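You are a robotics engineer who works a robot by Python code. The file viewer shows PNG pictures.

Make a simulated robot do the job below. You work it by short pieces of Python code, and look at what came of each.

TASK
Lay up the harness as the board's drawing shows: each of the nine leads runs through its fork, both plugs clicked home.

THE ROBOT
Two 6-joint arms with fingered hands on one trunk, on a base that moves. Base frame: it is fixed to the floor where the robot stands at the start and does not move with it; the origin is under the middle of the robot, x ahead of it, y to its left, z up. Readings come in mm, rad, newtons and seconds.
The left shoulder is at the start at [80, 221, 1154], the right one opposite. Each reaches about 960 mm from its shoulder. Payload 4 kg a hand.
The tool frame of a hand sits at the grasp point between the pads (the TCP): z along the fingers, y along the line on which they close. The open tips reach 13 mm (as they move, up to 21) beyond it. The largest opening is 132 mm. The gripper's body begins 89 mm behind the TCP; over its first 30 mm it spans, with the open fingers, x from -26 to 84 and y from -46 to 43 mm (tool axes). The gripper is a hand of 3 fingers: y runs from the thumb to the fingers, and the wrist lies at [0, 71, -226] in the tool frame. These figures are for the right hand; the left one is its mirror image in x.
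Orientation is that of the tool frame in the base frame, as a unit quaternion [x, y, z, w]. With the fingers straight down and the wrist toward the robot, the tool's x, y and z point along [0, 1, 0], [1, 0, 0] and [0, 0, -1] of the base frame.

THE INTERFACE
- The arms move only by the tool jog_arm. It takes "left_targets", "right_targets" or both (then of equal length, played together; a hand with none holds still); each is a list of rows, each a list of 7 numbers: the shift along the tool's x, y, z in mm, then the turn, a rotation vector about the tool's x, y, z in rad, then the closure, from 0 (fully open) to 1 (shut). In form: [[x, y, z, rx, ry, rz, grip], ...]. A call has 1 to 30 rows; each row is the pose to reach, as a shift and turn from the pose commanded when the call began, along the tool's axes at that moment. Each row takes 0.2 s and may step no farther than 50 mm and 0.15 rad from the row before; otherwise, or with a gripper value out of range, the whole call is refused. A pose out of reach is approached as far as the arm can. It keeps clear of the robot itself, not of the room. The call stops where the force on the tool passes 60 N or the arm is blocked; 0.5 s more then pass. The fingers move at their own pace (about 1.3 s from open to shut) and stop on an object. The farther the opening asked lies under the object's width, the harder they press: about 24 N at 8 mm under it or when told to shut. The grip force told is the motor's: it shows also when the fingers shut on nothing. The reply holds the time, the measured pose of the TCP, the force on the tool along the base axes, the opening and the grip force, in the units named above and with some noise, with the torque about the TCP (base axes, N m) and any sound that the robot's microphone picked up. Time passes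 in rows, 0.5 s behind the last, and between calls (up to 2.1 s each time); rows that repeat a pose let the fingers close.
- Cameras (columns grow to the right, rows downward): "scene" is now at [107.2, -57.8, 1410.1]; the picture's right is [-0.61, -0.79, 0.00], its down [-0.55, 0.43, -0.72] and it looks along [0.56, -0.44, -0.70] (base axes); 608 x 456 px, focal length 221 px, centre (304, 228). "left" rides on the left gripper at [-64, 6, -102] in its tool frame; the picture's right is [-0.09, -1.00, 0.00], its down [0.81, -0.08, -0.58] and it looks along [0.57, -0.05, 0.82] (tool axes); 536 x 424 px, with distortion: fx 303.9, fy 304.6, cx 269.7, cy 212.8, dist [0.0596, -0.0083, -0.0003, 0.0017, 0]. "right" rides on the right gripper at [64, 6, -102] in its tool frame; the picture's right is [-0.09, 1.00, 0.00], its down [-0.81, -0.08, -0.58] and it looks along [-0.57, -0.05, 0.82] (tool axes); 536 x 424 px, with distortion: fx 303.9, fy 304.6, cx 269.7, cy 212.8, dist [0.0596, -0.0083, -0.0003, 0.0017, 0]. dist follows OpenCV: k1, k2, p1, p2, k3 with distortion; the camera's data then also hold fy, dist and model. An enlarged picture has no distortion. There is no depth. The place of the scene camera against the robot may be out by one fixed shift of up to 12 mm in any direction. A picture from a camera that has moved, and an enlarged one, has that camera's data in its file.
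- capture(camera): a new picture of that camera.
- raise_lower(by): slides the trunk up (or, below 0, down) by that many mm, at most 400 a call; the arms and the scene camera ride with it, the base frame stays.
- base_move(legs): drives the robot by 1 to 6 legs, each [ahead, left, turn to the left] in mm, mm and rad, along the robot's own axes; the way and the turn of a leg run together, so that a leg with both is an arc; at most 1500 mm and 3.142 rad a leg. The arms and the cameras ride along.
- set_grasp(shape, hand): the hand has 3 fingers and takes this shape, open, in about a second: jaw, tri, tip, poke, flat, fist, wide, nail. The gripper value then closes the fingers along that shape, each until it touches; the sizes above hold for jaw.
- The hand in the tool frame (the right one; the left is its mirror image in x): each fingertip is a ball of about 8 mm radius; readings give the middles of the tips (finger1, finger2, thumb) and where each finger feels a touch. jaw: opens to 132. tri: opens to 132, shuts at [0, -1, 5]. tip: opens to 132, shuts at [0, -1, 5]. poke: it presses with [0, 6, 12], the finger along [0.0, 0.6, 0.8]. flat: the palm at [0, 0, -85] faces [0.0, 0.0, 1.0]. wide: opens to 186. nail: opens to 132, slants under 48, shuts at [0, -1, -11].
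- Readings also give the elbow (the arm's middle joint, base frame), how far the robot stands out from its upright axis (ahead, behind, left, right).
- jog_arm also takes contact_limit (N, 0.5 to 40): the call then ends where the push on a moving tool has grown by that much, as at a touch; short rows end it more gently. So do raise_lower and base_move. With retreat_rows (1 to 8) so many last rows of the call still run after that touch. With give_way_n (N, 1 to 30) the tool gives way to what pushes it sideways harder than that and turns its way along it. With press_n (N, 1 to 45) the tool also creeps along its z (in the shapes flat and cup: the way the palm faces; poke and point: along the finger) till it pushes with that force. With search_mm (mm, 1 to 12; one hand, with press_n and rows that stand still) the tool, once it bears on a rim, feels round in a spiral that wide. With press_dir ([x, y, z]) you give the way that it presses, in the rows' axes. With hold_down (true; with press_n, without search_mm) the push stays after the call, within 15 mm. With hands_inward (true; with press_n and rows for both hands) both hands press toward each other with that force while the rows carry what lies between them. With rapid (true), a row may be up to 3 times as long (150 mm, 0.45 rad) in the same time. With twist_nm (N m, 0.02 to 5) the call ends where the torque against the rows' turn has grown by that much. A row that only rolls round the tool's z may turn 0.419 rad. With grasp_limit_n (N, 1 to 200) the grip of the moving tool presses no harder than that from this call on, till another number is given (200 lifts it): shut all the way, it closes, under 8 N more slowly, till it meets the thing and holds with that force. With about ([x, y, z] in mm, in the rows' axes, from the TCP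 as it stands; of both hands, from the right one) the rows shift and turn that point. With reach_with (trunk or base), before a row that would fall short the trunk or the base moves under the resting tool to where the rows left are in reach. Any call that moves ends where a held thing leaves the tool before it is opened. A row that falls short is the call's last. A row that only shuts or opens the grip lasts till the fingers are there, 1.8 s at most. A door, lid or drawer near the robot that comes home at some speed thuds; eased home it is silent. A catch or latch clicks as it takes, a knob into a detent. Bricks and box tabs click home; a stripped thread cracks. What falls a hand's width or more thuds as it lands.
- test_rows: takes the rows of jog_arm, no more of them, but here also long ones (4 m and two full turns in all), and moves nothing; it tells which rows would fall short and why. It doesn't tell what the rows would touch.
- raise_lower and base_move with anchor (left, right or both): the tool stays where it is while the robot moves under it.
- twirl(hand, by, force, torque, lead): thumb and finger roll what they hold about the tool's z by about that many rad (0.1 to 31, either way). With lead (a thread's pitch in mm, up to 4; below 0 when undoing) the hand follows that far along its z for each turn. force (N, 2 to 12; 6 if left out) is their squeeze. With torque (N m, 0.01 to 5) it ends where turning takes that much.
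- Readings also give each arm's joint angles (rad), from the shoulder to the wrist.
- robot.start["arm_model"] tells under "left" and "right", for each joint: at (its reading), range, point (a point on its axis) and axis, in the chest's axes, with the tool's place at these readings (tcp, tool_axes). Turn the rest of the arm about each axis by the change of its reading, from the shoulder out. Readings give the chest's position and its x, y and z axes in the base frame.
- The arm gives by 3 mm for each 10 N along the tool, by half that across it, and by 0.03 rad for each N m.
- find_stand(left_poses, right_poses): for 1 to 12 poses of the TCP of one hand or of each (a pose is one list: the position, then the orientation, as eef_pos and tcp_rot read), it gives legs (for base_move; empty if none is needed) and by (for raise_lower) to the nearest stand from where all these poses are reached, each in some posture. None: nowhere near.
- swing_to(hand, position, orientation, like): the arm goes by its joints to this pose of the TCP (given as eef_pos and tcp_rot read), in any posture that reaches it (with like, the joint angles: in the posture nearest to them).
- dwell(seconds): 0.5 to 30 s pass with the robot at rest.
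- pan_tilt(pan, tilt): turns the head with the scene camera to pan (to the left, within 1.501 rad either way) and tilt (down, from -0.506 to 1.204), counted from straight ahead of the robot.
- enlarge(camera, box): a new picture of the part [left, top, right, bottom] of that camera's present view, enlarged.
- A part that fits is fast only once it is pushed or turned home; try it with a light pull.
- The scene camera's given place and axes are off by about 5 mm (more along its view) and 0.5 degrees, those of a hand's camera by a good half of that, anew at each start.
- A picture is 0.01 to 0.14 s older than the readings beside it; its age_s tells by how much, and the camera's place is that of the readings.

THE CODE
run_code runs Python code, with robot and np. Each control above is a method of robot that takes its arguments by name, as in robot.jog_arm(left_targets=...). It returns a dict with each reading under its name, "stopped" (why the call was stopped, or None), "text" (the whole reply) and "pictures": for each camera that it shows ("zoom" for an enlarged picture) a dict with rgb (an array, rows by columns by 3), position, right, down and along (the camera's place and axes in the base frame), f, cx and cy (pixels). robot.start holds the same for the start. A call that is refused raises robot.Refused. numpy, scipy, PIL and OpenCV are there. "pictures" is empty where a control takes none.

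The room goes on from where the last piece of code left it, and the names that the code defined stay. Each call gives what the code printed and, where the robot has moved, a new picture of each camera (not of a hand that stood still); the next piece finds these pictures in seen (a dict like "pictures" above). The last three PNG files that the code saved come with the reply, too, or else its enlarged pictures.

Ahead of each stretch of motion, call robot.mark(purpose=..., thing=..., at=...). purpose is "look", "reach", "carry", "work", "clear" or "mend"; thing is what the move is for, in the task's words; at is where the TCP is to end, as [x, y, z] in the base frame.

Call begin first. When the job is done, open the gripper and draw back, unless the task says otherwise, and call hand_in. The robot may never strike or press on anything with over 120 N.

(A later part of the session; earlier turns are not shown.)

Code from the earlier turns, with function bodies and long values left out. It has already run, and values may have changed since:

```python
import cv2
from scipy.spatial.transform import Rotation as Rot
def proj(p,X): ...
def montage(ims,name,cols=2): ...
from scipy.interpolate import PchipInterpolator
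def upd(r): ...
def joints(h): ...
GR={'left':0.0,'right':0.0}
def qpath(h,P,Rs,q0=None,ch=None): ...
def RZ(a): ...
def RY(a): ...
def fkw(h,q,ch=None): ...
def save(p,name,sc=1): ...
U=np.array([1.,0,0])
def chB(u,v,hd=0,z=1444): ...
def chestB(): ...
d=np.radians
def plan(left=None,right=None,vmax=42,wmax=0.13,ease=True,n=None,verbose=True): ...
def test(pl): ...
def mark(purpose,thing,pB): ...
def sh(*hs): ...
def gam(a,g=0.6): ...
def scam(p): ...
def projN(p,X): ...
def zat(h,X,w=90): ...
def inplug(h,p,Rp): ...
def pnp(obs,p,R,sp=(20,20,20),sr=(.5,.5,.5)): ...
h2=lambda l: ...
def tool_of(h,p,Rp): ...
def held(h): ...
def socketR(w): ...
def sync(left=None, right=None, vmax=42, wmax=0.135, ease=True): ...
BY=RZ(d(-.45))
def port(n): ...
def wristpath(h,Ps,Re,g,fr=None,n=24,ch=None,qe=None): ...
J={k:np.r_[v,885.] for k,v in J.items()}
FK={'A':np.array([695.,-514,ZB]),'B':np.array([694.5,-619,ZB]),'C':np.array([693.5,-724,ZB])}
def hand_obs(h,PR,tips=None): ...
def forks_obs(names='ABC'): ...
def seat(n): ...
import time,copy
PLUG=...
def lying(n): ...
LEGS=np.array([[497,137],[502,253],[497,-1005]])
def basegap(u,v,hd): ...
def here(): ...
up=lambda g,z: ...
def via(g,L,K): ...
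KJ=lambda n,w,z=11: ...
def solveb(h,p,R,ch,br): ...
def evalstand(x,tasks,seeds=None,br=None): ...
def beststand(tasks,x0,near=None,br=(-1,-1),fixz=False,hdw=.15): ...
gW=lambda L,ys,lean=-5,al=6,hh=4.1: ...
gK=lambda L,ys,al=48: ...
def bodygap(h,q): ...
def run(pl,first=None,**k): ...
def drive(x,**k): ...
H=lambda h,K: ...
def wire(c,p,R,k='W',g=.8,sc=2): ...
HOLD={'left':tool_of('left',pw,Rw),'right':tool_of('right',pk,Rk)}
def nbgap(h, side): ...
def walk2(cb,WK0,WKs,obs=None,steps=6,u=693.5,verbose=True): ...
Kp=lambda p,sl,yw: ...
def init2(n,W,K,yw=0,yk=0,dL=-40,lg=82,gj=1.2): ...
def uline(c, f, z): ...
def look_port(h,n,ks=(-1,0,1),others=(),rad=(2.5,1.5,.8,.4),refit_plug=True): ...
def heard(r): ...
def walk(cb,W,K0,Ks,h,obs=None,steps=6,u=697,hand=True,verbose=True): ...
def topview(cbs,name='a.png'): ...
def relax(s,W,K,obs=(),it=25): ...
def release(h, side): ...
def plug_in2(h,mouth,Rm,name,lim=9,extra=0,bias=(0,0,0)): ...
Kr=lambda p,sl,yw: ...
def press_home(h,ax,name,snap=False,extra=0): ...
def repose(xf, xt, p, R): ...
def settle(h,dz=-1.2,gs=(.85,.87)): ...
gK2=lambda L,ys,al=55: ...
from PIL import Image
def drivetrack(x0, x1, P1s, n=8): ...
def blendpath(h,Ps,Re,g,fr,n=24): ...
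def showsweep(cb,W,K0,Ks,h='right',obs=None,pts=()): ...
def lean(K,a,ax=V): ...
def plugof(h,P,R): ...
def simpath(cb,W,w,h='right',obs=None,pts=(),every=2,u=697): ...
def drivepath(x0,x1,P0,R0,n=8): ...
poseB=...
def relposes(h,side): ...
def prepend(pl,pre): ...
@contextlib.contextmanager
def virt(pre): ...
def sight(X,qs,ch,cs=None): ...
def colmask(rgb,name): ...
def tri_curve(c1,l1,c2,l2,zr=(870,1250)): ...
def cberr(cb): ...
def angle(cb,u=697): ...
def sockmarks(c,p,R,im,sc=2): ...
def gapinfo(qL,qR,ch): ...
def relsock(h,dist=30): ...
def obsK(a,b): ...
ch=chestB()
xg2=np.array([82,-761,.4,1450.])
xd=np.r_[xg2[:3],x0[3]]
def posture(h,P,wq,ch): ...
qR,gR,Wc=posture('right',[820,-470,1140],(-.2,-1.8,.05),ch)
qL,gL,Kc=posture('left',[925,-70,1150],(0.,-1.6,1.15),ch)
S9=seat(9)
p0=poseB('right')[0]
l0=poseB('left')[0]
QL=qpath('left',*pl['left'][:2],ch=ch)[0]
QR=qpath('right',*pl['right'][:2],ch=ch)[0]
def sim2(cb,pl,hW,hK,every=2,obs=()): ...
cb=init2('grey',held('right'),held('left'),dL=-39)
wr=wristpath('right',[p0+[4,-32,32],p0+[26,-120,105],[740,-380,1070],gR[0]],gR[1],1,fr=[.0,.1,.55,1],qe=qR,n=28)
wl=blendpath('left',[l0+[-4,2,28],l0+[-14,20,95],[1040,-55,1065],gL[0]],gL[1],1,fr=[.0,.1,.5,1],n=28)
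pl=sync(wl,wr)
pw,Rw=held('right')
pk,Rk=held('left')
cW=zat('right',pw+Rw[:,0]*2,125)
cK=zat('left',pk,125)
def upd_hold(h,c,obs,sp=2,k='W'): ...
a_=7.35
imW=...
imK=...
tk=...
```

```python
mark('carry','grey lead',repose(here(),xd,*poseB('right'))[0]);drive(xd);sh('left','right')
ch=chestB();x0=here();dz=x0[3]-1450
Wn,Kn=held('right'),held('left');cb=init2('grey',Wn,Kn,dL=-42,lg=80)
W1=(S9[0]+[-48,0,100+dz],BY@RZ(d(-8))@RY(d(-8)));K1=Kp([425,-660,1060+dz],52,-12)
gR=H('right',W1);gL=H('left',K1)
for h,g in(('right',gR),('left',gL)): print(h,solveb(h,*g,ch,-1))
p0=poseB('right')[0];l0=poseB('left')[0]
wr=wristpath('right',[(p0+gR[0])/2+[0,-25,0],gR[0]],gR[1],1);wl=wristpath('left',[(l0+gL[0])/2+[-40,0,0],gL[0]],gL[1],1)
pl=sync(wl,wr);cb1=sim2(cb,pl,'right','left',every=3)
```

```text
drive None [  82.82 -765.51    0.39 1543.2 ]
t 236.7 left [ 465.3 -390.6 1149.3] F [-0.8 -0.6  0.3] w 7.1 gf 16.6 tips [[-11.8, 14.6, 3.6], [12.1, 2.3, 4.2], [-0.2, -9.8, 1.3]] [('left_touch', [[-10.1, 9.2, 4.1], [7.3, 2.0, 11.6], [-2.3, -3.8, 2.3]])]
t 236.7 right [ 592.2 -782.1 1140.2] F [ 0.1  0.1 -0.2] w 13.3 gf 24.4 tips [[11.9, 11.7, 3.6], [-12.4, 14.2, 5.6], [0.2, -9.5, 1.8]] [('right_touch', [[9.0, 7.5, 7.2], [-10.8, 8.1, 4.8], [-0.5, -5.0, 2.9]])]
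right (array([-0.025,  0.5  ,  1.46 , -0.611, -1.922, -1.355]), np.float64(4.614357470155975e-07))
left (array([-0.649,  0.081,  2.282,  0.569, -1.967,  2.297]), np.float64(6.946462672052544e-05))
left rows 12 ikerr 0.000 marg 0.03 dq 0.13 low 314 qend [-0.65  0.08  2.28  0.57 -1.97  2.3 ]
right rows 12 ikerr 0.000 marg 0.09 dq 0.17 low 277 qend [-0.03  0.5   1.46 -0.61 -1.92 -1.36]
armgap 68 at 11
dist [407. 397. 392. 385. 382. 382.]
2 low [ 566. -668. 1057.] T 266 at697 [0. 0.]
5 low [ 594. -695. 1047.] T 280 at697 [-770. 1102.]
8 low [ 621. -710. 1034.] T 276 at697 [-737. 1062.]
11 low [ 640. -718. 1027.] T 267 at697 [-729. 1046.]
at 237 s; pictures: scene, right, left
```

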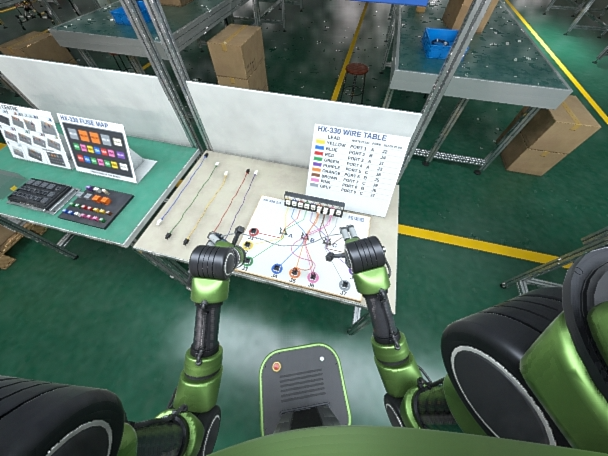

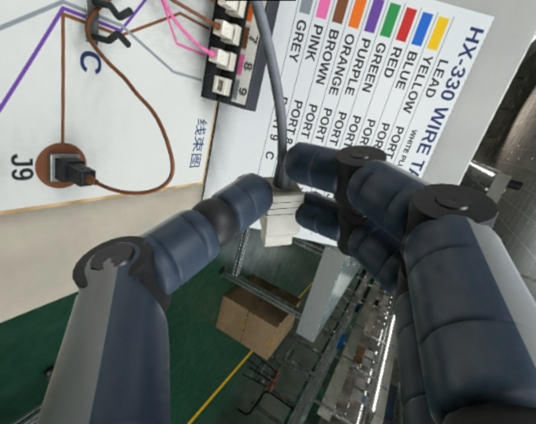

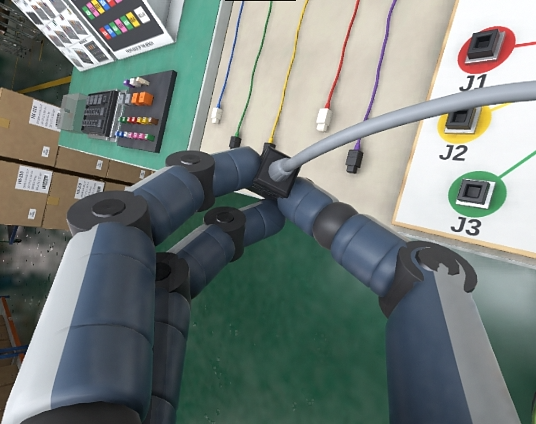

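```python
W1=(S9[0]+[-45,2,92+dz],BY@RZ(d(-8))@RY(d(-14)));K1=Kp([412,-650,1045+dz],60,-12)
gR=H('right',W1);gL=H('left',K1)
wr=wristpath('right',[(p0+gR[0])/2+[0,-25,5],gR[0]],gR[1],1);wl=wristpath('left',[(l0+gL[0])/2+[-40,0,0],gL[0]],gL[1],1)
pl=sync(wl,wr);cb1=sim2(cb,pl,'right','left',every=3)
qL=solveb('left',*gL,ch,-1)[0];qR=solveb('right',*gR,ch,-1)[0];cs=scam(seen['scene'])['position']
print(sight(FK['C']+[0,0,55+dz],dict(left=qL),ch),sight(FK['C']+[0,0,55+dz],dict(right=qR),ch))
dn=lambda K:(K[0]-[0,0,dz],K[1])
cb2=copy.deepcopy(cb1);cb2.relax(dn(W1),dn(K1),(),60);print(cb2.X[::2].round())
pre9=(S9[0]+BY@np.array([-17,-1.5,3]),S9[1])
cb3,tr=walk2(cb2,(dn(W1),dn(K1)),[((S9[0]+[-28,0,35],S9[1]),Kp([435,-660,1020],62,-12)),(pre9,Kp([450,-665,1000],65,-10))],(),u=697)
```

```text
left rows 12 ikerr 0.000 marg 0.02 dq 0.12 low 313 qend [-0.63 -0.08  2.38  0.54 -1.8   2.17]
right rows 12 ikerr 0.000 marg 0.17 dq 0.16 low 274 qend [-0.05  0.44  1.5  -0.65 -1.84 -1.29]
armgap 84 at 11
dist [408. 402. 400. 395. 394. 398.]
2 low [ 565. -667. 1059.] T 267 at697 [0. 0.]
5 low [ 593. -693. 1050.] T 293 at697 [-767. 1100.]
8 low [ 621. -707. 1037.] T 290 at697 [-734. 1057.]
11 low [ 638. -712. 1031.] T 287 at697 [-726. 1041.]
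92.3880487364323 25.91900252639975
[[ 780. -742.  986.]
 [ 752. -737.  975.]
 [ 725. -730.  961.]
 [ 697. -726.  948.]
 [ 668. -719.  940.]
 [ 638. -712.  938.]
 [ 610. -700.  944.]
 [ 583. -694.  957.]
 [ 559. -690.  975.]
 [ 538. -684.  997.]
 [ 519. -677. 1021.]
 [ 499. -673. 1045.]
 [ 477. -666. 1065.]
 [ 449. -659. 1075.]
 [ 422. -652. 1062.]]
[ 817. -747.  934.] [ 435. -660. 1020.] [(-727, 940), (-729, 933), (-730, 926), (-732, 918), (-733, 911), (-735, 904)] T 283
[ 828. -748.  902.] [ 450. -665. 1000.] [(-735, 899), (-735, 894), (-735, 889), (-735, 884), (-734, 880), (-734, 875)] T 289
at 237 s; pictures: none, as the robot has not moved
```

```python
W1=(S9[0]+[-42,0,92+dz],BY@RZ(d(-8))@RY(d(-14)));K1=Kp([428,-628,1050+dz],60,-16)
gR=H('right',W1);gL=H('left',K1)
wr=wristpath('right',[(p0+gR[0])/2+[15,-40,5],gR[0]],gR[1],1);wl=wristpath('left',[(l0+gL[0])/2+[5,10,0],gL[0]],gL[1],1)
pl=sync(wl,wr);cb1=sim2(cb,pl,'right','left',every=3)
QL=qpath('left',*pl['left'][:2],ch=ch)[0];print([round(bodygap('left',q)) for q in QL],QL[::3].round(2))
cb2=copy.deepcopy(cb1);cb2.relax(dn(W1),dn(K1),(),60);print(cb2.at(697))
cb3,tr=walk2(cb2,(dn(W1),dn(K1)),[((S9[0]+[-28,0,35],S9[1]),Kp([445,-622,1020],62,-18)),(pre9,Kp([455,-625,1000],65,-18))],(),u=697)
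test(pl)
```

```text
left rows 12 ikerr 0.000 marg 0.12 dq 0.11 low 311 qend [-0.53 -0.03  2.35  0.63 -1.89  2.07]
right rows 12 ikerr 0.000 marg 0.17 dq 0.17 low 274 qend [-0.05  0.45  1.5  -0.65 -1.84 -1.29]
armgap 102 at 11
dist [412. 407. 401. 394. 390. 393.]
2 low [ 592. -672. 1063.] T 275 at697 [0. 0.]
5 low [ 621. -695. 1051.] T 297 at697 [-764. 1085.]
8 low [ 636. -704. 1036.] T 289 at697 [-735. 1050.]
11 low [ 658. -712. 1030.] T 285 at697 [-724. 1039.]
[63, 65, 68, 70, 74, 77, 81, 85, 90, 94, 98, 100] [[-0.27 -0.21  2.35  0.03 -1.62  1.21]
 [-0.34 -0.18  2.42  0.26 -1.72  1.54]
 [-0.42 -0.13  2.42  0.44 -1.8   1.8 ]
 [-0.5  -0.06  2.38  0.58 -1.87  2.01]]
[ 697.    -723.967  945.457]
[ 817. -747.  934.] [ 445. -622. 1020.] [(-725, 938), (-726, 932), (-727, 925), (-728, 918), (-729, 912), (-729, 905)] T 286
[ 828. -748.  902.] [ 455. -625. 1000.] [(-729, 901), (-729, 896), (-728, 892), (-728, 888), (-727, 883), (-727, 879)] T 298
every row is in reach
at 240 s; pictures: scene
```

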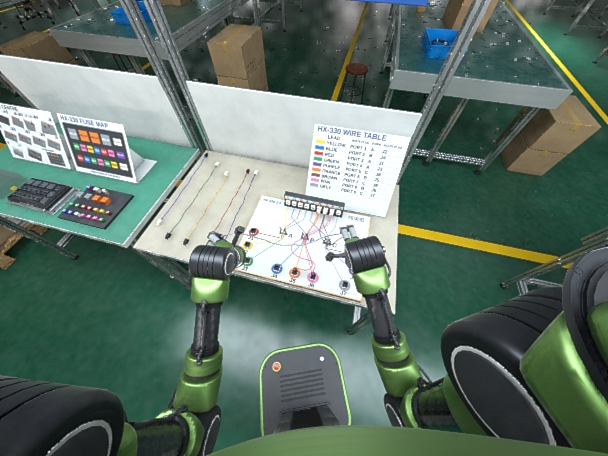

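```python
mark('carry','grey lead over fork C',gR[0]-[0,0,dz]);r=run(pl);sh('left','right')
if not r['stopped']:
    upd(robot.raise_lower(by=-float(dz)));print(here());sh('left','right')
    cb2.relax(held('right'),held('left'),(),60);print(cb2.at(697))
    cS=zat('scene',FK['C']+[-20,10,60],75);im=np.ascontiguousarray(cS['rgb'].copy())
    for u,v in projN(cS,cb2.X): cv2.circle(im,(int(u),int(v)),2,(0,0,255),-1)
    Image.fromarray(im).resize((1216,912),Image.BICUBIC).save('/tmp/a.png')
```

```text
['stops so far: 1']
t 244.3 left [ 420.9 -632.4 1148.6] F [ 0.3 -0.   0.7] w 7.6 gf 17.3 tips [[-11.8, 14.6, 3.6], [11.5, 1.7, 3.0], [-0.2, -9.8, 1.3]] [('left_touch', [[-9.8, 8.8, 3.6], [7.0, 2.1, 10.7], [-2.3, -4.3, 2.7]])]
t 244.3 right [ 790.4 -750.5 1089.8] F [ 0.5 -0.3 -0.2] w 12.8 gf 24.0 tips [[11.4, 8.8, 2.8], [-12.4, 14.2, 5.6], [-0.3, -10.5, 0.3]] [('right_touch', [[10.1, 7.0, 9.4], [-11.1, 9.6, 3.5], [-1.9, -4.0, 3.1]])]
[  83.886 -767.593    0.394 1449.8  ]
t 246.2 left [ 419.7 -630.6 1056. ] F [ 0.   0.2 -0.4] w 7.6 gf 17.1 tips [[-11.8, 14.6, 3.6], [12.3, 2.1, 4.6], [-0.2, -9.8, 1.3]] [('left_touch', [[-9.3, 9.0, 4.3], [7.0, 2.3, 10.8], [-1.8, -3.1, 3.3]])]
t 246.2 right [ 789.4 -749.5  997.5] F [-0.4  0.1  0.7] w 12.8 gf 24.0 tips [[11.4, 8.8, 2.8], [-12.4, 14.2, 5.6], [-0.3, -10.5, 0.3]] [('right_touch', [[10.4, 5.7, 9.7], [-10.4, 8.9, 4.5], [-0.6, -3.8, 3.0]])]
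[ 697.    -724.835  946.242]
at 247 s; pictures: scene, right, left, a.png
```

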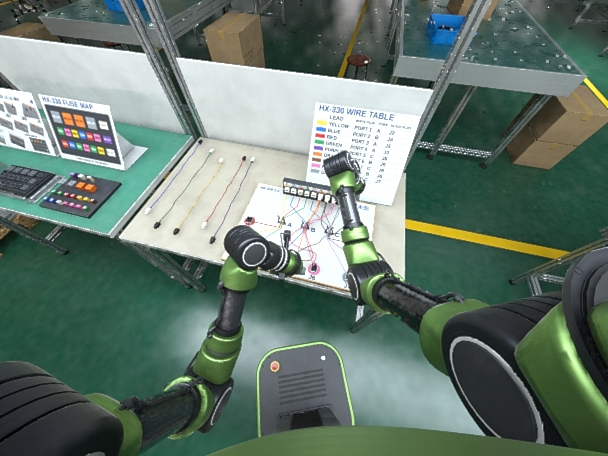

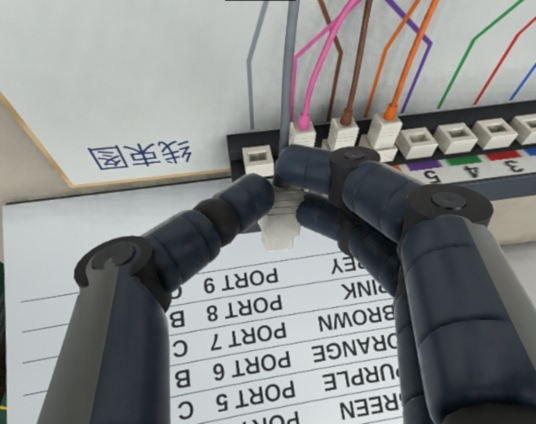

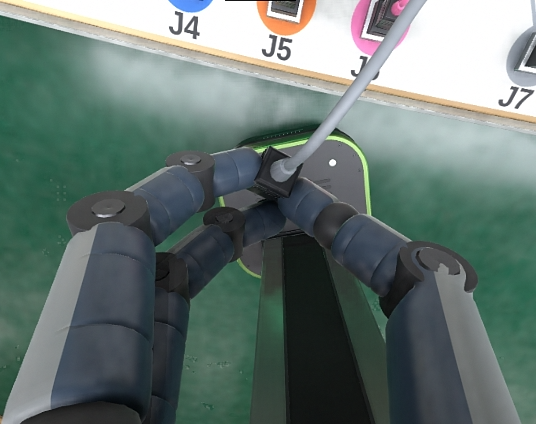

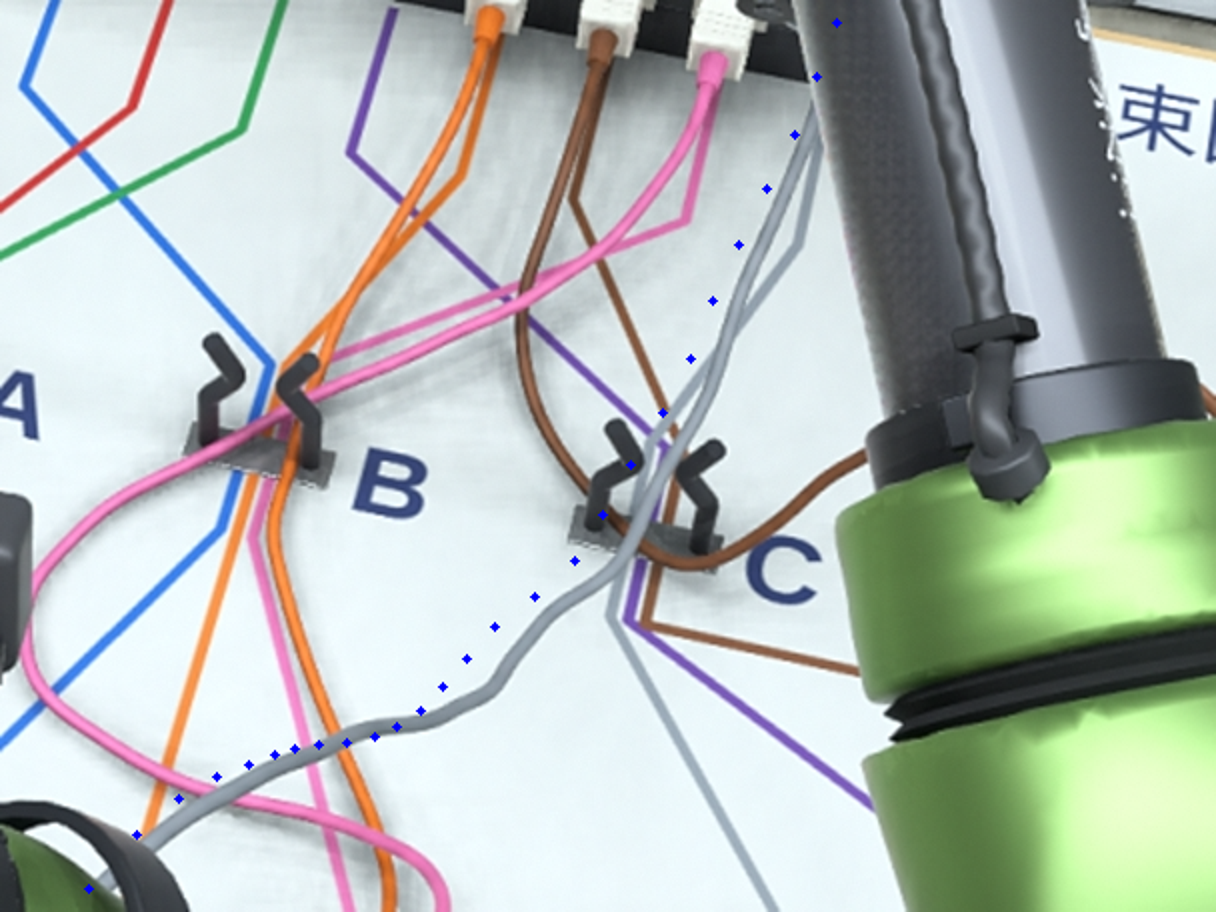

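```python
pw,Rw=held('right');cW=zat('right',pw+Rw[:,0]*2,125);Image.fromarray(wire(cW,pw,Rw,'W')).save('/tmp/a.png')
Wn,Kn=held('right'),held('left')
Wm=(S9[0]+[-33,2,48],BY@RZ(d(-8))@RY(d(-6)))
cb3,tr=walk2(cb2,(Wn,Kn),[(Wm,Kp([450,-590,1030],62,-22)),(pre9,Kp([460,-600,1000],65,-22))],(),u=697)
```

```text
[ 812. -745.  947.] [ 450. -590. 1030.] [(-723, 941), (-722, 935), (-720, 930), (-718, 924), (-716, 919), (-714, 914)] T 292
[ 828. -748.  902.] [ 460. -600. 1000.] [(-715, 908), (-717, 903), (-718, 898), (-719, 892), (-720, 887), (-721, 883)] T 307
at 251 s; pictures: a.png
```

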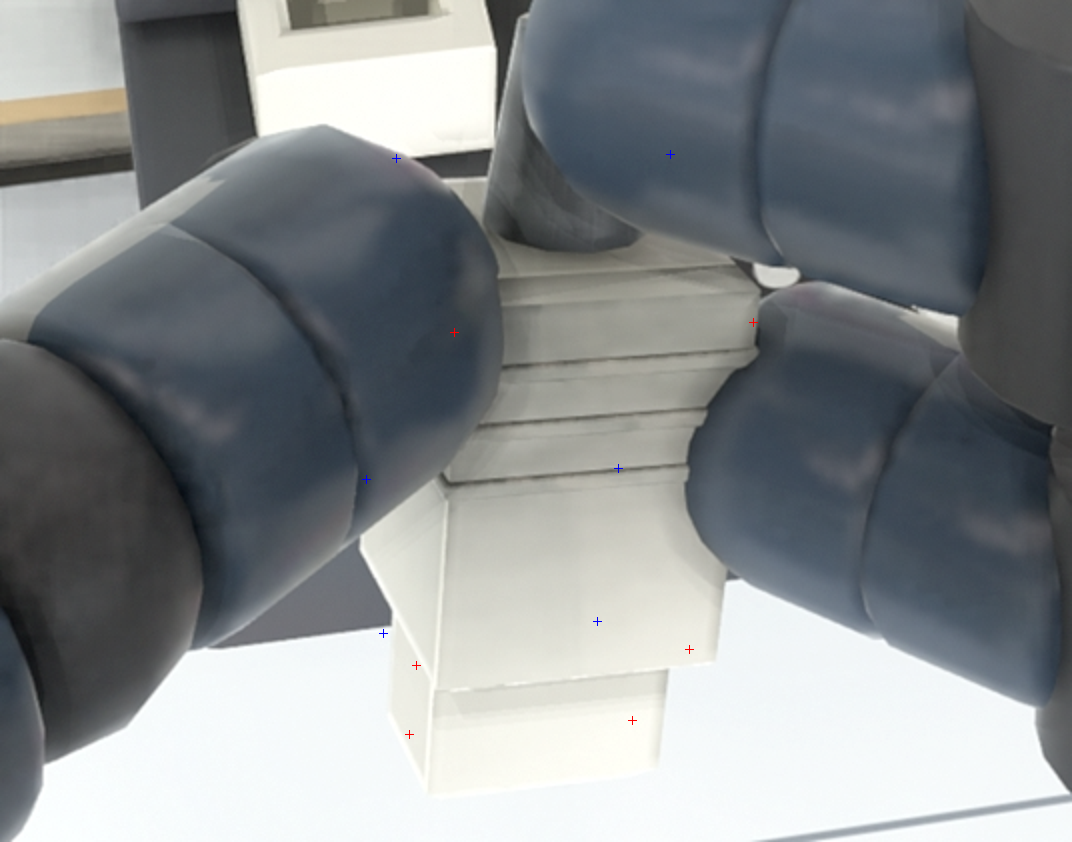

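```python
imW=upd_hold('right',cW,[((11,-7.3,7.8),(437,692)),((11,7.3,7.8),(715,662)),((11,-7.3,-7.8),(361,548)),((19.3,-6.3,4.2),(429,793)),((19.3,6.3,4.2),(657,769)),((19.3,-6.3,-4.2),(389,713)),((-9.6,7.3,7.8),(762,291)),((-11,6.1,6.6),(733,262))])
print(nbgap('right',1),np.degrees(Rot.from_matrix(BY.T@held('right')[1]).as_rotvec()).round(1))
g=H('right',S9);print(g[0],g[1].round(2),solveb('right',*g,chestB(),-1));o=hand_obs('right',g);print(o[np.argsort(-o[:,0]-o[:,3])[:6]].round(),o[-2:].round())
p_,R_,pp,ims=look_port('right',9,ks=(0,4,5),others=(8,7,6),refit_plug=False);montage([imW[::2,::2],ims[1]],'/tmp/a.png')
```

```text
pnp rms mm 0.11
right [0.6 0.  1. ] [ -4.4 -11.6  -1.2]
right tips [[-22.3, 1.8, 9.9], [-0.5, 12.3, 6.2], [-7.5, -14.8, 5.2]] touch [[-22.0, 0.9, 2.3], [-1.4, 6.6, 5.9], [-8.7, -7.7, 4.6]]
[15.4, 1.2, 31.1] [ -6.2 -25.6  -9.4]
[ 835.992 -751.886  908.052] [[-0.98 -0.15 -0.16]
 [-0.19  0.94  0.27]
 [ 0.11  0.3  -0.95]] (array([ 0.091,  1.007,  0.261, -0.385, -1.435, -1.398]), np.float64(7.85509935390513e-05))
[[ 856. -786. 1027.   42.]
 [ 858. -744. 1001.    9.]
 [ 856. -740.  993.    9.]
 [ 855. -806.  984.    9.]
 [ 854. -736.  984.    9.]
 [ 854. -806.  975.    9.]] [[ 856. -786. 1027.   42.]
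 [ 791. -788. 1021.   20.]]
Traceback (most recent call last):
  File "code96", line 11, in look_port
    pp,Rp,e2=fit(MH,c2,port(n),BY,cp2,rot=(0,0,1),rad=rad,sp=(4,4,1),sr=.01)
             ~~~^^^^^^^^^^^^^^^^^^^^^^^^^^^^^^^^^^^^^^^^^^^^^^^^^^^^^^^^^^^^
  File "code29", line 77, in fit
    X,uv,nr,sc=geom(c,*PRx(x));ss=np.arange(-max(3,r_*sc),max(3,r_*sc)+.1,.5);G=prof(im,uv,nr,ss)
               ~~~~^^^^^^^^^^^
  File "code29", line 62, in geom
    X,Tn=samples(M,c,p,R,cps);W=X@R.T+p;uv=projN(c,W);t=projN(c,W+.1*Tn@R.T)-uv;t/=np.linalg.norm(t,axis=1)[:,None]
         ~~~~~~~^^^^^^^^^^^^^
  File "code29", line 49, in samples
    X=np.array(X);Tn=np.array(Tn);ok=~occl(cm['position'],X@R.T+p,cps)
                                                          ~^~~~
ValueError: matmul: Input operand 1 has a mismatch in its core dimension 0, with gufunc signature (n?,k),(k,m?)->(n?,m?) (size 3 is different from 0)
at 254 s; pictures: 468_zoom.png, 470_zoom.png
```

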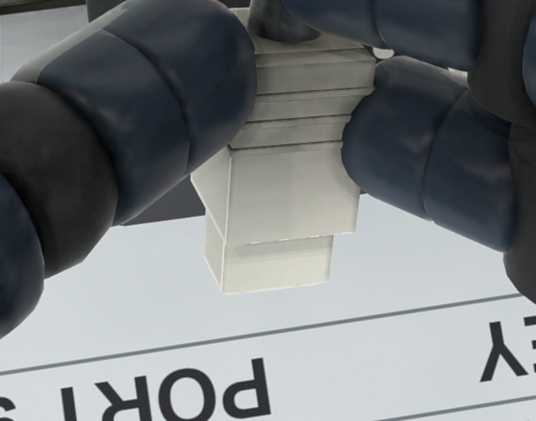

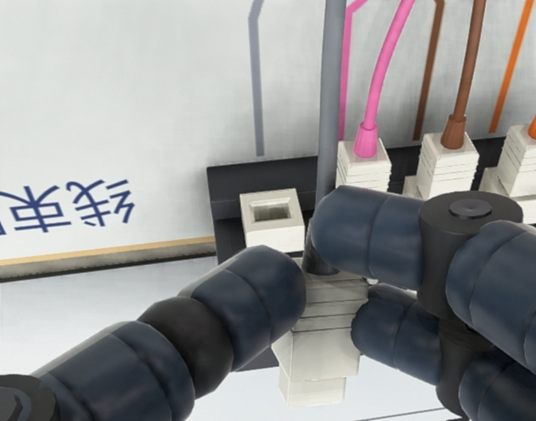

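```python
x0=here();Wn,Kn=held('right'),held('left')
Wm=(S9[0]+[-36,2,64],BY@RZ(d(-8))@RY(d(-10)));Km=Kp([448,-592,1035],62,-22)
for z in (1450,1415):
    c_=chB(*x0[:3],z);print(z,[solveb('right',*H('right',K),c_,-1)[0].round(2) for K in (Wm,(S9[0]+[6,0,0],S9[1]))])
    print('  ',[solveb('left',*H('left',K),c_,-1)[0].round(2) for K in (Km,Kp([460,-600,1000],65,-22),Kp([470,-720,1000],80,-10),KJ(7,-U))])
cb2.relax(Wn,Kn,(),60);print(cb2.at(697))
dn=lambda K:(K[0]-[0,0,35],K[1])
cb3,tr=walk2(cb2,(Wn,Kn),[(Wm,Km),(dn(Wm),dn(Km)),(pre9,dn(Km))],(),u=697)
c2=zat('right',port(9),140);im=np.ascontiguousarray(np.array(Image.fromarray(gam(c2['rgb'],1.)).resize((1072,842),Image.BICUBIC)))
for a_ in(1,-1):
    for b_ in(1,-1):
        u,v=(proj(c2,port(9)+BY@np.array([0,a_*10.5,b_*10.3]))+.25)*2;cv2.drawMarker(im,(int(u),int(v)),(255,0,0),cv2.MARKER_CROSS,9,1)
Image.fromarray(im).save('/tmp/a.png')
```

```text
1450 [array([ 0.04,  0.58,  1.23, -0.45, -1.87, -1.38]), array([ 0.09,  1.08,  0.1 , -0.39, -1.36, -1.37])]
   [array([-0.38, -0.03,  2.28,  0.73, -1.93,  1.85]), array([-0.39, -0.08,  2.21,  0.71, -1.78,  1.75]), array([-0.84, -0.19,  2.21,  0.36, -1.17,  2.06]), array([-1.17, -0.01,  1.65, -0.23, -0.58,  2.6 ])]
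1415 [array([ 0.04,  0.6 ,  1.3 , -0.46, -1.95, -1.42]), array([ 0.09,  0.92,  0.53, -0.38, -1.61, -1.47])]
   [array([-0.38,  0.03,  2.33,  0.77, -2.01,  1.94]), array([-0.39, -0.03,  2.27,  0.73, -1.87,  1.82]), array([-0.84, -0.15,  2.29,  0.35, -1.27,  2.1 ]), array([-1.17, -0.01,  1.75, -0.2 , -0.68,  2.57])]
[ 697.    -722.784  940.386]
[ 809. -745.  963.] [ 448. -592. 1035.] [(-722, 937), (-720, 934), (-719, 931), (-718, 928), (-717, 926), (-715, 923)] T 289
[ 809. -745.  928.] [ 448. -592. 1000.] [(-715, 917), (-715, 911), (-715, 906), (-715, 900), (-715, 894), (-715, 888)] T 289
[ 828. -748.  902.] [ 448. -592. 1000.] [(-716, 888), (-717, 887), (-718, 888), (-718, 888), (-718, 889), (-718, 891)] T 338
at 257 s; pictures: a.png
```

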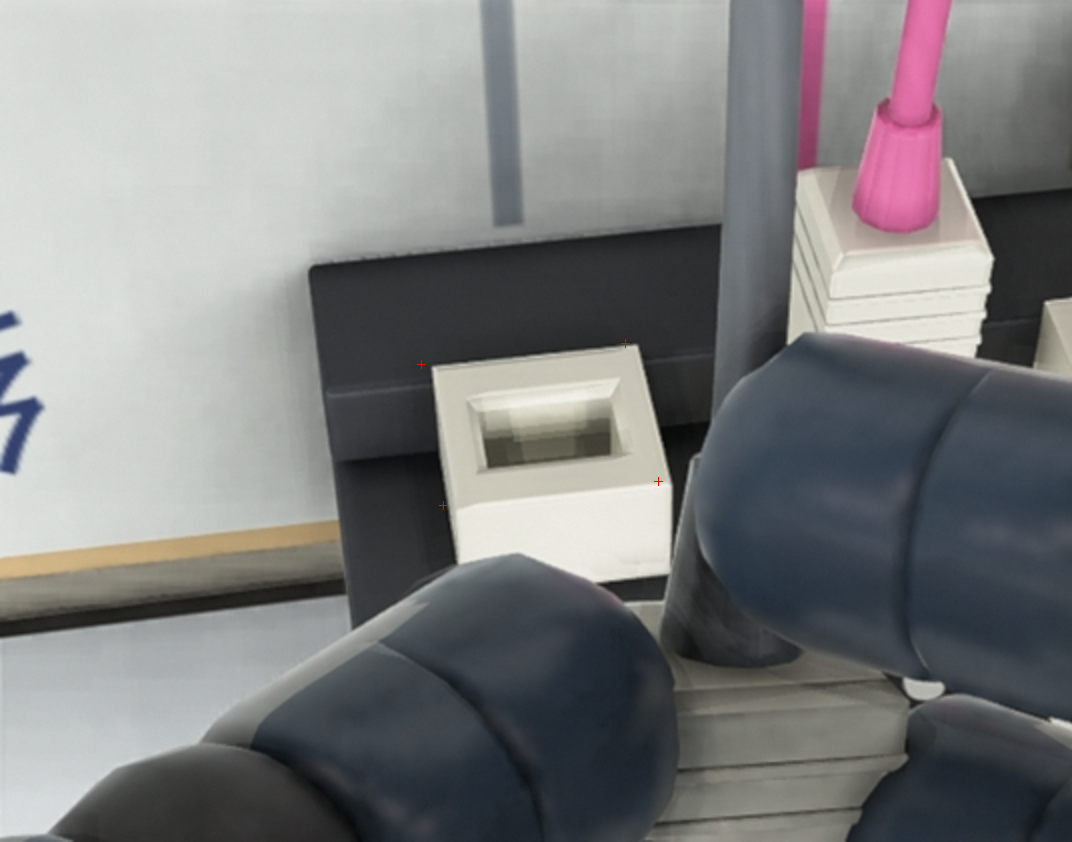

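```python
Km=Kp([448,-592,1035],66,-22)
pl=plan(right=[(*H('right',Wm),1)],left=[(*H('left',Km),1)],vmax=18)
mark('carry','grey lead into fork C',pl['right'][0][-1]);r=run(pl);sh('left','right')
cS=zat('scene',FK['C']+[0,0,50],45);save(cS,'/tmp/a.png',1.3)
```

```text
left rows 5 ikerr 0.000 marg 0.12 dq 0.08 low 237 qend [-0.36 -0.07  2.31  0.75 -1.87  1.8 ]
right rows 5 ikerr 0.000 marg 0.14 dq 0.08 low 163 qend [ 0.04  0.59  1.23 -0.45 -1.87 -1.38]
armgap 110
['stops so far: 1']
t 259.3 left [ 440.9 -594.3 1039. ] F [ 0.2 -0.4  0.5] w 7.3 gf 16.6 tips [[-11.8, 14.6, 3.6], [12.3, 2.1, 4.6], [-0.2, -9.8, 1.3]] [('left_touch', [[-10.3, 8.6, 4.3], [7.5, 0.2, 9.6], [-1.5, -3.7, 2.4]])]
t 259.3 right [ 797.5 -748.4  969.2] F [-0.1 -0.1  0.3] w 12.7 gf 23.9 tips [[11.4, 8.8, 2.8], [-12.4, 14.2, 5.6], [-0.3, -10.5, 0.3]] [('right_touch', [[10.0, 5.9, 9.8], [-11.3, 9.8, 4.0], [-0.7, -3.6, 2.2]])]
at 259 s; pictures: scene, right, left, a.png
```

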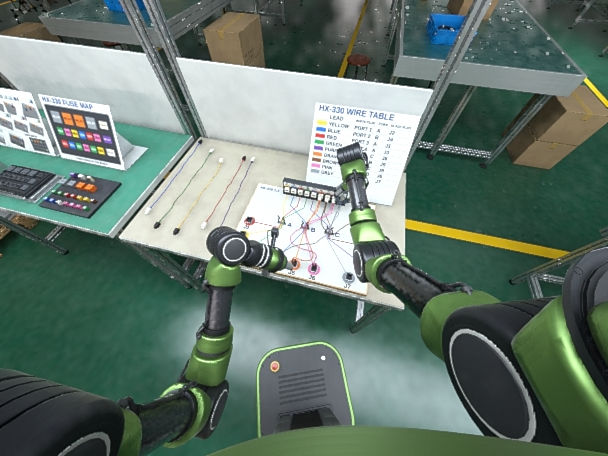

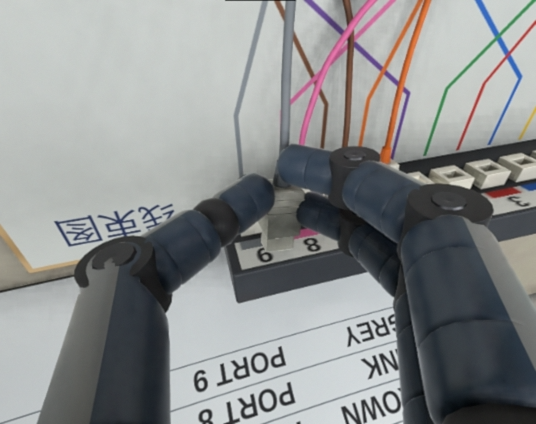

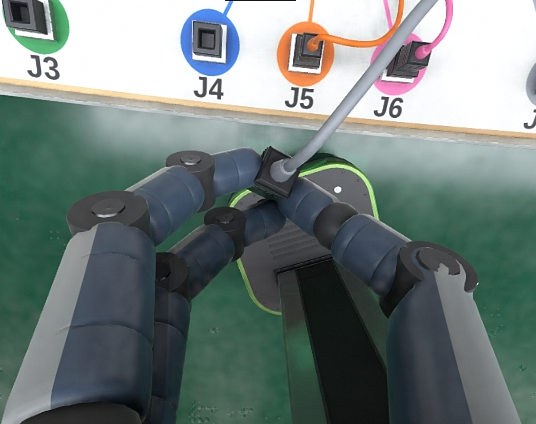

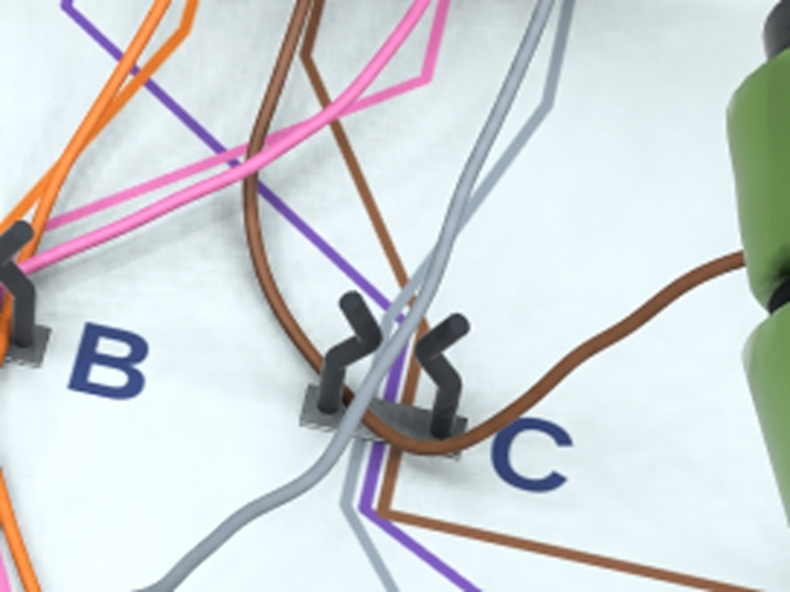

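```python
mark('carry','grey lead into fork C',poseB('right')[0]-[0,0,35]);upd(robot.raise_lower(by=-35.));print(here())
pre9=(S9[0]+BY@np.array([-18,-.5,2]),S9[1])
Kl=held('left');Kl=(Kl[0]+[8,-8,-8],Kl[1])
pl=plan(right=[(*H('right',pre9),1)],left=[(*H('left',Kl),1)],vmax=14)
mark('carry','grey lead, white plug to port 9',pl['right'][0][-1]);r=run(pl);sh('left','right')
cS=zat('scene',FK['C']+[0,0,50],45);save(cS,'/tmp/b.png',1.)
def portmarks(c,p,im,sc=2,ks=(0,)):
    for k in ks:
      for a_ in(1,-1):
        for b_ in(1,-1):
            u,v=(proj(c,p+BY@np.array([0,32*k+a_*10.5,b_*10.3]))+.25)*sc;cv2.drawMarker(im,(int(u),int(v)),(0,200,0),cv2.MARKER_CROSS,9,1)
    return im
pw,Rw=held('right');cW=zat('right',pw+Rw[:,0]*14,150);Image.fromarray(portmarks(cW,port(9),wire(cW,pw,Rw,'W',1.))).save('/tmp/a.png')
```

```text
[  84.379 -768.173    0.394 1415.3  ]
left rows 4 ikerr 0.000 marg 0.15 dq 0.02 low 193 qend [-0.39 -0.07  2.27  0.72 -1.83  1.8 ]
right rows 4 ikerr 0.000 marg 0.16 dq 0.15 low 101 qend [ 0.08  0.79  0.8  -0.39 -1.74 -1.51]
armgap 161
['stops so far: 1']
t 261.8 left [ 447.2 -602.7  994.7] F [-0.7  0.6  0. ] w 7.3 gf 16.4 tips [[-11.8, 14.6, 3.6], [12.3, 2.1, 4.6], [-0.2, -9.8, 1.3]] [('left_touch', [[-10.1, 9.2, 4.5], [6.8, 0.9, 9.6], [-2.2, -4.3, 2.9]])]
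t 261.8 right [ 817.5 -750.8  909.9] F [-0.3 -0.7  0.3] w 12.7 gf 23.9 tips [[11.4, 8.8, 2.8], [-12.4, 14.2, 5.6], [-0.3, -10.5, 0.3]] [('right_touch', [[9.8, 5.5, 10.5], [-10.9, 9.6, 4.0], [-0.5, -4.5, 2.8]])]
at 262 s; pictures: scene, right, left, b.png, a.png
```

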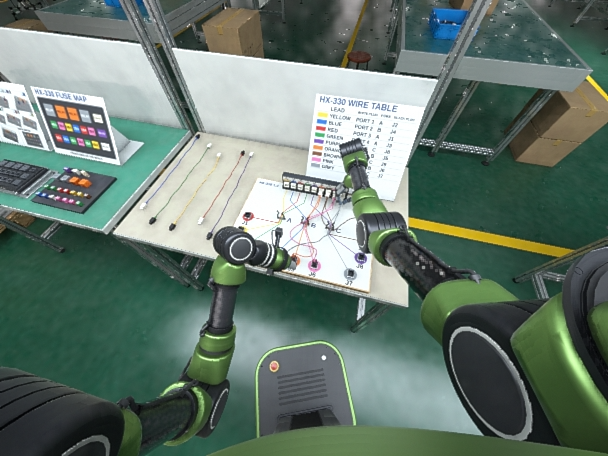

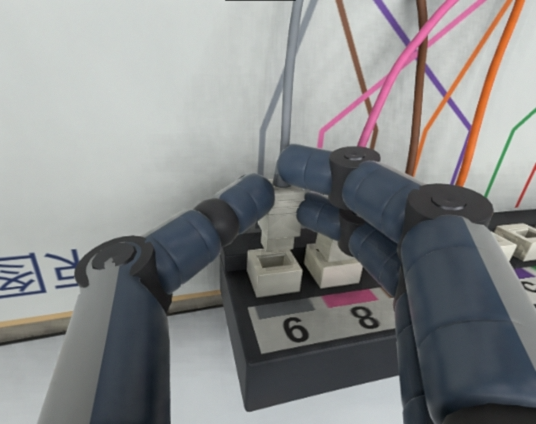

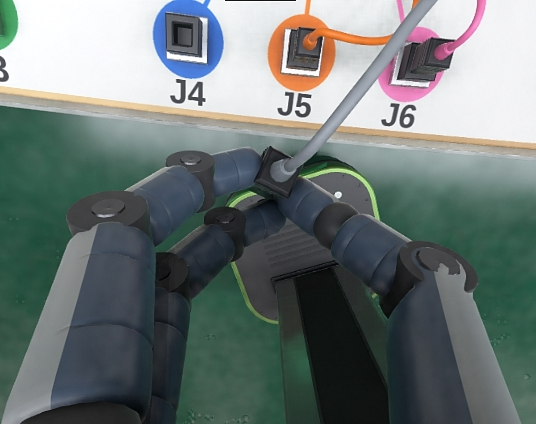

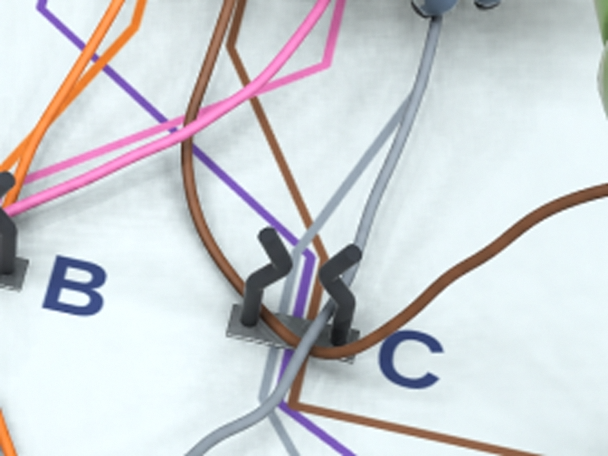

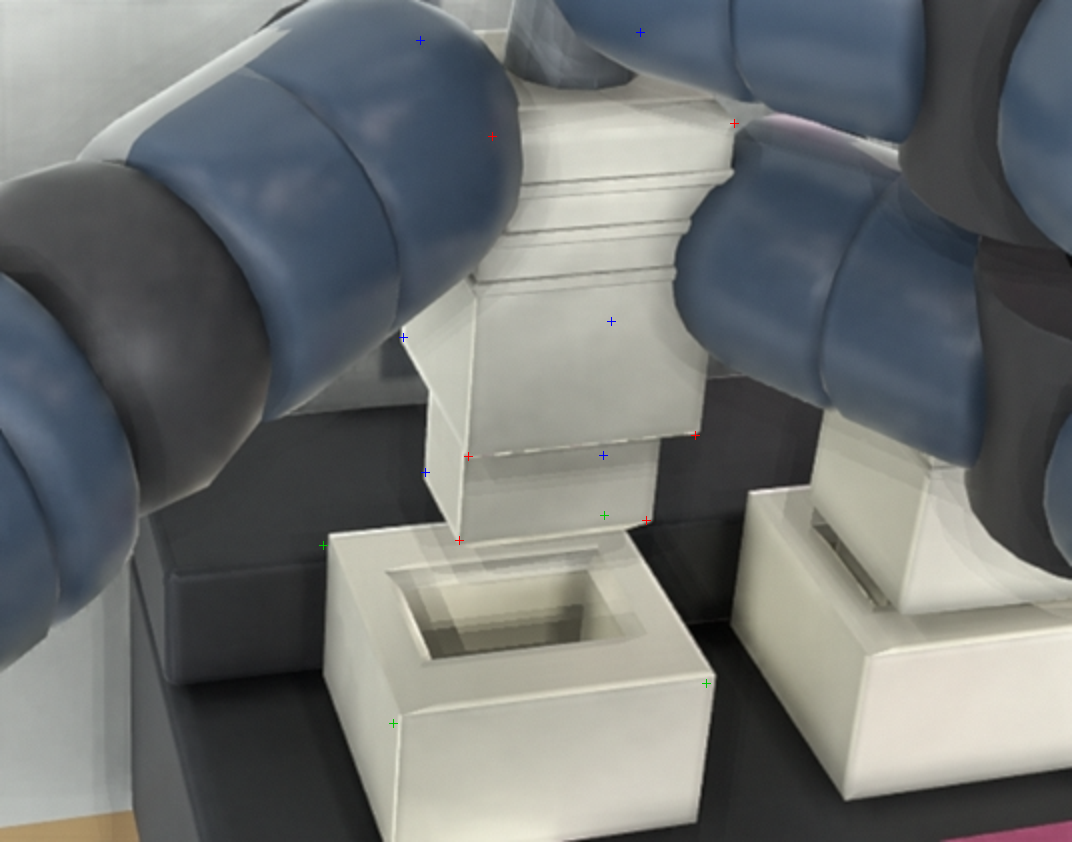

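```python
pp,Rp=pnp([(cW,h2([((0,-10.5,-10.3),(328,535)),((0,-10.5,10.3),(400,714)),((0,10.5,10.3),(716,676)),((12.2,10.5,10.3),(697,821)),((12.2,-10.5,-10.3),(323,677))]))],port(9),BY,sp=(4,4,.7),sr=(.005,.005,.01))
print((pp-port(9)).round(1));pw,Rw=held('right');print((pw+20.1*Rw[:,0]-pp).round(1),np.degrees(Rot.from_matrix(BY.T@Rw).as_rotvec()).round(1))
ok=plug_in2('right',pp,BY,'grey lead, white plug into port 9');print(ok)
```

```text
pnp rms mm 0.08
[-1.   0.3  0.4]
[-8.4  0.4  1.4] [-0.4  0.  -0.4]
gap 8.4 side [0.  0.3 1.4]
['stops so far: 1', "stopped in row 7 (right hand): the force on the tool changed by as much as was asked; the commanded pose now lies on the row's line, as far along as the tool got"]
t 263.9 right [ 832.6 -753.   907.7] F [-1.3 -1.2 -0.3] w 12.6 gf 24.7 tips [[11.4, 8.8, 2.8], [-12.1, 15.1, 5.8], [0.5, -9.6, 0.4]] [('right_touch', [[10.3, 6.6, 10.7], [-10.9, 10.5, 4.0], [-1.8, -4.0, 3.0]])]
depth 6.7 side [-0.  -1.3 -0.8]
['heard: snap', 'stops so far: 1']
t 265.6 right [ 836.3 -750.7  907.7] F [-13.3  -0.6   1.1] w 12.6 gf 24.0 tips [[11.4, 8.8, 2.8], [-12.1, 15.1, 5.8], [0.5, -9.6, 0.4]] [('right_touch', [[9.5, 7.5, 10.7], [-10.2, 10.0, 3.8], [-0.9, -4.2, 3.0]])]
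went 3.7
['stops so far: 1']
t 266.5 right [ 835.3 -752.2  908.6] F [ 3.3 -0.1 -1.5] w 12.6 gf 24.0 tips [[11.4, 8.8, 2.8], [-12.1, 15.1, 5.8], [0.5, -9.6, 0.4]] [('right_touch', [[9.2, 6.6, 10.8], [-11.0, 10.4, 3.7], [-1.4, -4.9, 3.3]])]
pull 3.3 N, moved -1.0
True
at 267 s; pictures: scene, right
```

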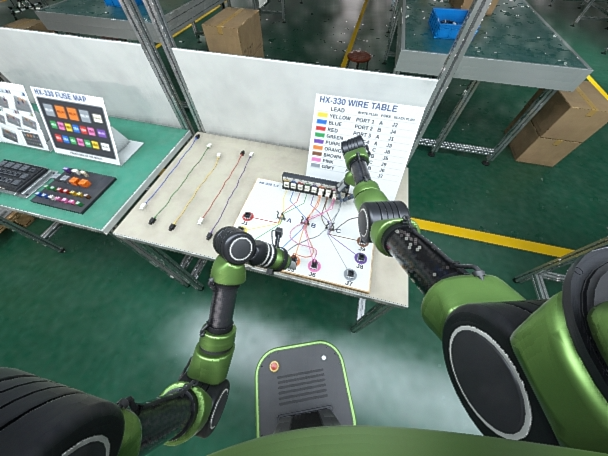

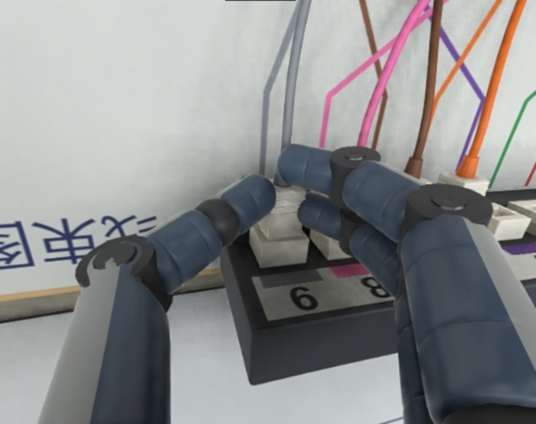

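```python
print(basegap(412,-203,-.16),basegap(415,-230,-.1))
_basegap=basegap
def basegap(u,v,hd):
    L=(LEGS-[u,v])@RZ(hd)[:2,:2];q=np.abs(L-[-35,0])-[255-80,240-80]
    g=(np.linalg.norm(np.maximum(q,0),axis=1)+np.minimum(q.max(1),0)-80-25).min()-32   # the scanner stops about 32 mm earlier
    col=472-max((np.array([u,v])+RZ(hd)[:2,:2]@x)[0] for x in([-55,135],[-55,-135]))
    return min(g,col-40)
LW,LK=lying('purpleW'),lying('purpleK');print(PLUG['purpleW'],PLUG['purpleK'])
gl=gW(LW,-1);gr=gK(LK,1)
xp=beststand([dict(left=gl,right=gr),dict(left=up(gl,60),right=up(gr,60))],(400,-240,-.1,1480),near=(350,-330,0,1430),br=(-1,1))
S5=seat(5)
tk=[dict(left=via(gl,LW,S5),right=via(gr,LK,Kp([480,-830,1020],55,30))),dict(right=via(gr,LK,Kp([490,-850,960],70,25))),dict(right=via(gr,LK,KJ(8,-U)))]
for x0_ in((200,-800,-.1,xp[3]),(250,-750,-.3,xp[3])):
    xp2=beststand(tk,x0_,near=(250,-650,-.1,xp[3]),br=(-1,1),fixz=True)
```

```text
52.78954269273629 58.24771784296962
(1057, -237.8, 0) (549.2, -252.4, 3.141592653589793)
stand [ 403.4  -245.81    0.08 1430.32] marg 0.30 gap 50 basegap 72
    {'left': [-0.54, 0.7, 0.75, -0.64, -1.52, -1.24], 'right': [-0.53, -0.35, 1.95, -2.33, 1.59, -0.27]}
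    {'left': [-0.54, 0.67, 0.98, -0.65, -1.69, -1.36], 'right': [-0.53, -0.35, 2.13, -2.32, 1.71, -0.15]}
stand [ 155.46 -801.39   -0.1  1430.32] marg 0.16 gap 112 basegap 84
    {'left': [-0.04, 0.47, 1.27, -0.62, -1.56, -1.67], 'right': [-0.53, -0.12, 2.41, -2.43, 1.85, -0.97]}
    {'right': [-0.45, -0.42, 2.38, -2.43, 1.39, -1.34]}
    {'right': [-0.58, -0.42, 2.04, -2.7, 0.52, -1.23]}
stand [ 153.57 -802.02   -0.1  1430.32] marg 0.16 gap 111 basegap 85
    {'left': [-0.04, 0.48, 1.26, -0.62, -1.56, -1.67], 'right': [-0.53, -0.12, 2.4, -2.43, 1.85, -0.97]}
    {'right': [-0.44, -0.41, 2.37, -2.43, 1.39, -1.33]}
    {'right': [-0.57, -0.42, 2.03, -2.7, 0.52, -1.23]}
at 267 s; pictures: none, as the robot has not moved
```

```python
def jointpath(h,qs,g,ts=None,n=24,ch=None):
    ch=ch or chestB();p0,R0=poseB(h);q0=qpath(h,[p0],[R0],ch=ch)[0][0];Q=np.r_[[q0],np.array(qs,float)];T_=np.linspace(0,1,len(Q)) if ts is None else np.r_[0,ts]
    f=PchipInterpolator(T_,Q);G=np.r_[GR[h],np.broadcast_to(g,len(Q)-1)];e0=p0-fkw(h,q0,ch)[0]
    return [(fkw(h,f(t),ch)[0]+e0*(1-t),fkw(h,f(t),ch)[1],np.interp(t,T_,G)) for t in np.linspace(0,1,n+1)[1:]]
ch=chestB();print(joints('right'),joints('left'))
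pre={'right':relposes('right',1)};J7=J[7]+[4,-2,-.5];RJ=BY@socketR(-U)
with virt(pre):
    P,R=poseB('right');qa=qpath('right',[P+[-8,-8,40],P+[-25,-35,95]],[R,RY(d(-10))@R],ch=ch)[0][-1];print(qa)
    qf=np.array([.35,-.1,2.15,-2.3,1.5,-.3]);qm=np.array([.35,.2,1.75,-1.2,-.6,-1.0])
    wr=jointpath('right',[qa,qm,qf],.82,ts=[.15,.5,1],n=30)
    Ks=[Kp([452,-690,1010],72,-12),Kp([470,-790,990],82,-5),(J7+[-22,0,62],RJ)]
    wl=blendpath('left',[H('left',K)[0] for K in Ks],H('left',Ks[-1])[1],1,fr=[.25,.7,1],n=30)
    pl=sync(wl,wr)
print(np.c_[pl['left'][0],pl['right'][0]].round(0)[::2])
cbg=copy.deepcopy(cb3);cbg.relax(S9,held('left'),forks_obs(),60);cbj=simpath(cbg,S9,wl,'left',forks_obs(),pts=[(523,-698),(560,-700)],every=5)
```

```text
[ 0.091  0.85   0.684 -0.379 -1.677 -1.499] [-0.391 -0.072  2.283  0.723 -1.829  1.796]
[ 0.116  0.638  1.426 -0.475 -1.997 -1.689]
left rows 32 ikerr 0.000 marg 0.19 dq 0.07 low 134 qend [-1.21 -0.03  1.91 -0.22 -0.84  2.58]
right rows 32 ikerr 0.000 marg 0.01 dq 0.26 low 131 qend [ 0.35 -0.1   2.15 -2.3   1.5  -0.3 ]
armgap -9 at 31
dist [412. 396. 422. 470. 512. 540. 546. 529. 496. 454. 406. 353. 297. 237. 175. 119.]
[[ 448. -608.  996.  831. -755.  955.]
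 [ 444. -636. 1006.  813. -781. 1030.]
 [ 443. -665. 1012.  825. -846. 1011.]
 [ 443. -681. 1013.  858. -902. 1011.]
 [ 443. -695. 1013.  888. -949. 1027.]
 [ 444. -710. 1012.  910. -980. 1058.]
 [ 446. -728. 1010.  920. -985. 1095.]
 [ 450. -748. 1006.  918. -959. 1131.]
 [ 454. -768. 1001.  901. -912. 1159.]
 [ 459. -786.  995.  872. -858. 1167.]
 [ 463. -799.  989.  833. -807. 1156.]
 [ 468. -810.  983.  786. -765. 1128.]
 [ 473. -820.  975.  735. -741. 1089.]
 [ 478. -829.  966.  681. -735. 1047.]
 [ 484. -836.  957.  627. -748. 1009.]
 [ 489. -840.  949.  581. -772.  984.]]
[ 453. -645. 1005.] nose [-0.3  0.1 -0.9] at [-709.  896.] T 323 [' 31/1019', ' 26/ 981']
[ 452. -691. 1010.] nose [-0.3  0.1 -0.9] at [-710.  897.] T 315 ['  4/1031', '  1/ 993']
[ 458. -744. 1004.] nose [-0.2  0.1 -1. ] at [-710.  897.] T 298 [' 43/1028', ' 29/ 988']
[ 470. -790.  990.] nose [-0.1  0.  -1. ] at [-710.  896.] T 284 [' 69/ 994', ' 49/ 971']
[ 483. -819.  972.] nose [-0.1  0.  -1. ] at [-708.  891.] T 277 [' 80/ 970', ' 57/ 947']
[ 498. -836.  946.] nose [ 0. -0. -1.] at [-707.  872.] T 295 [' 88/ 942', ' 63/ 916']
at 267 s; pictures: none, as the robot has not moved
```

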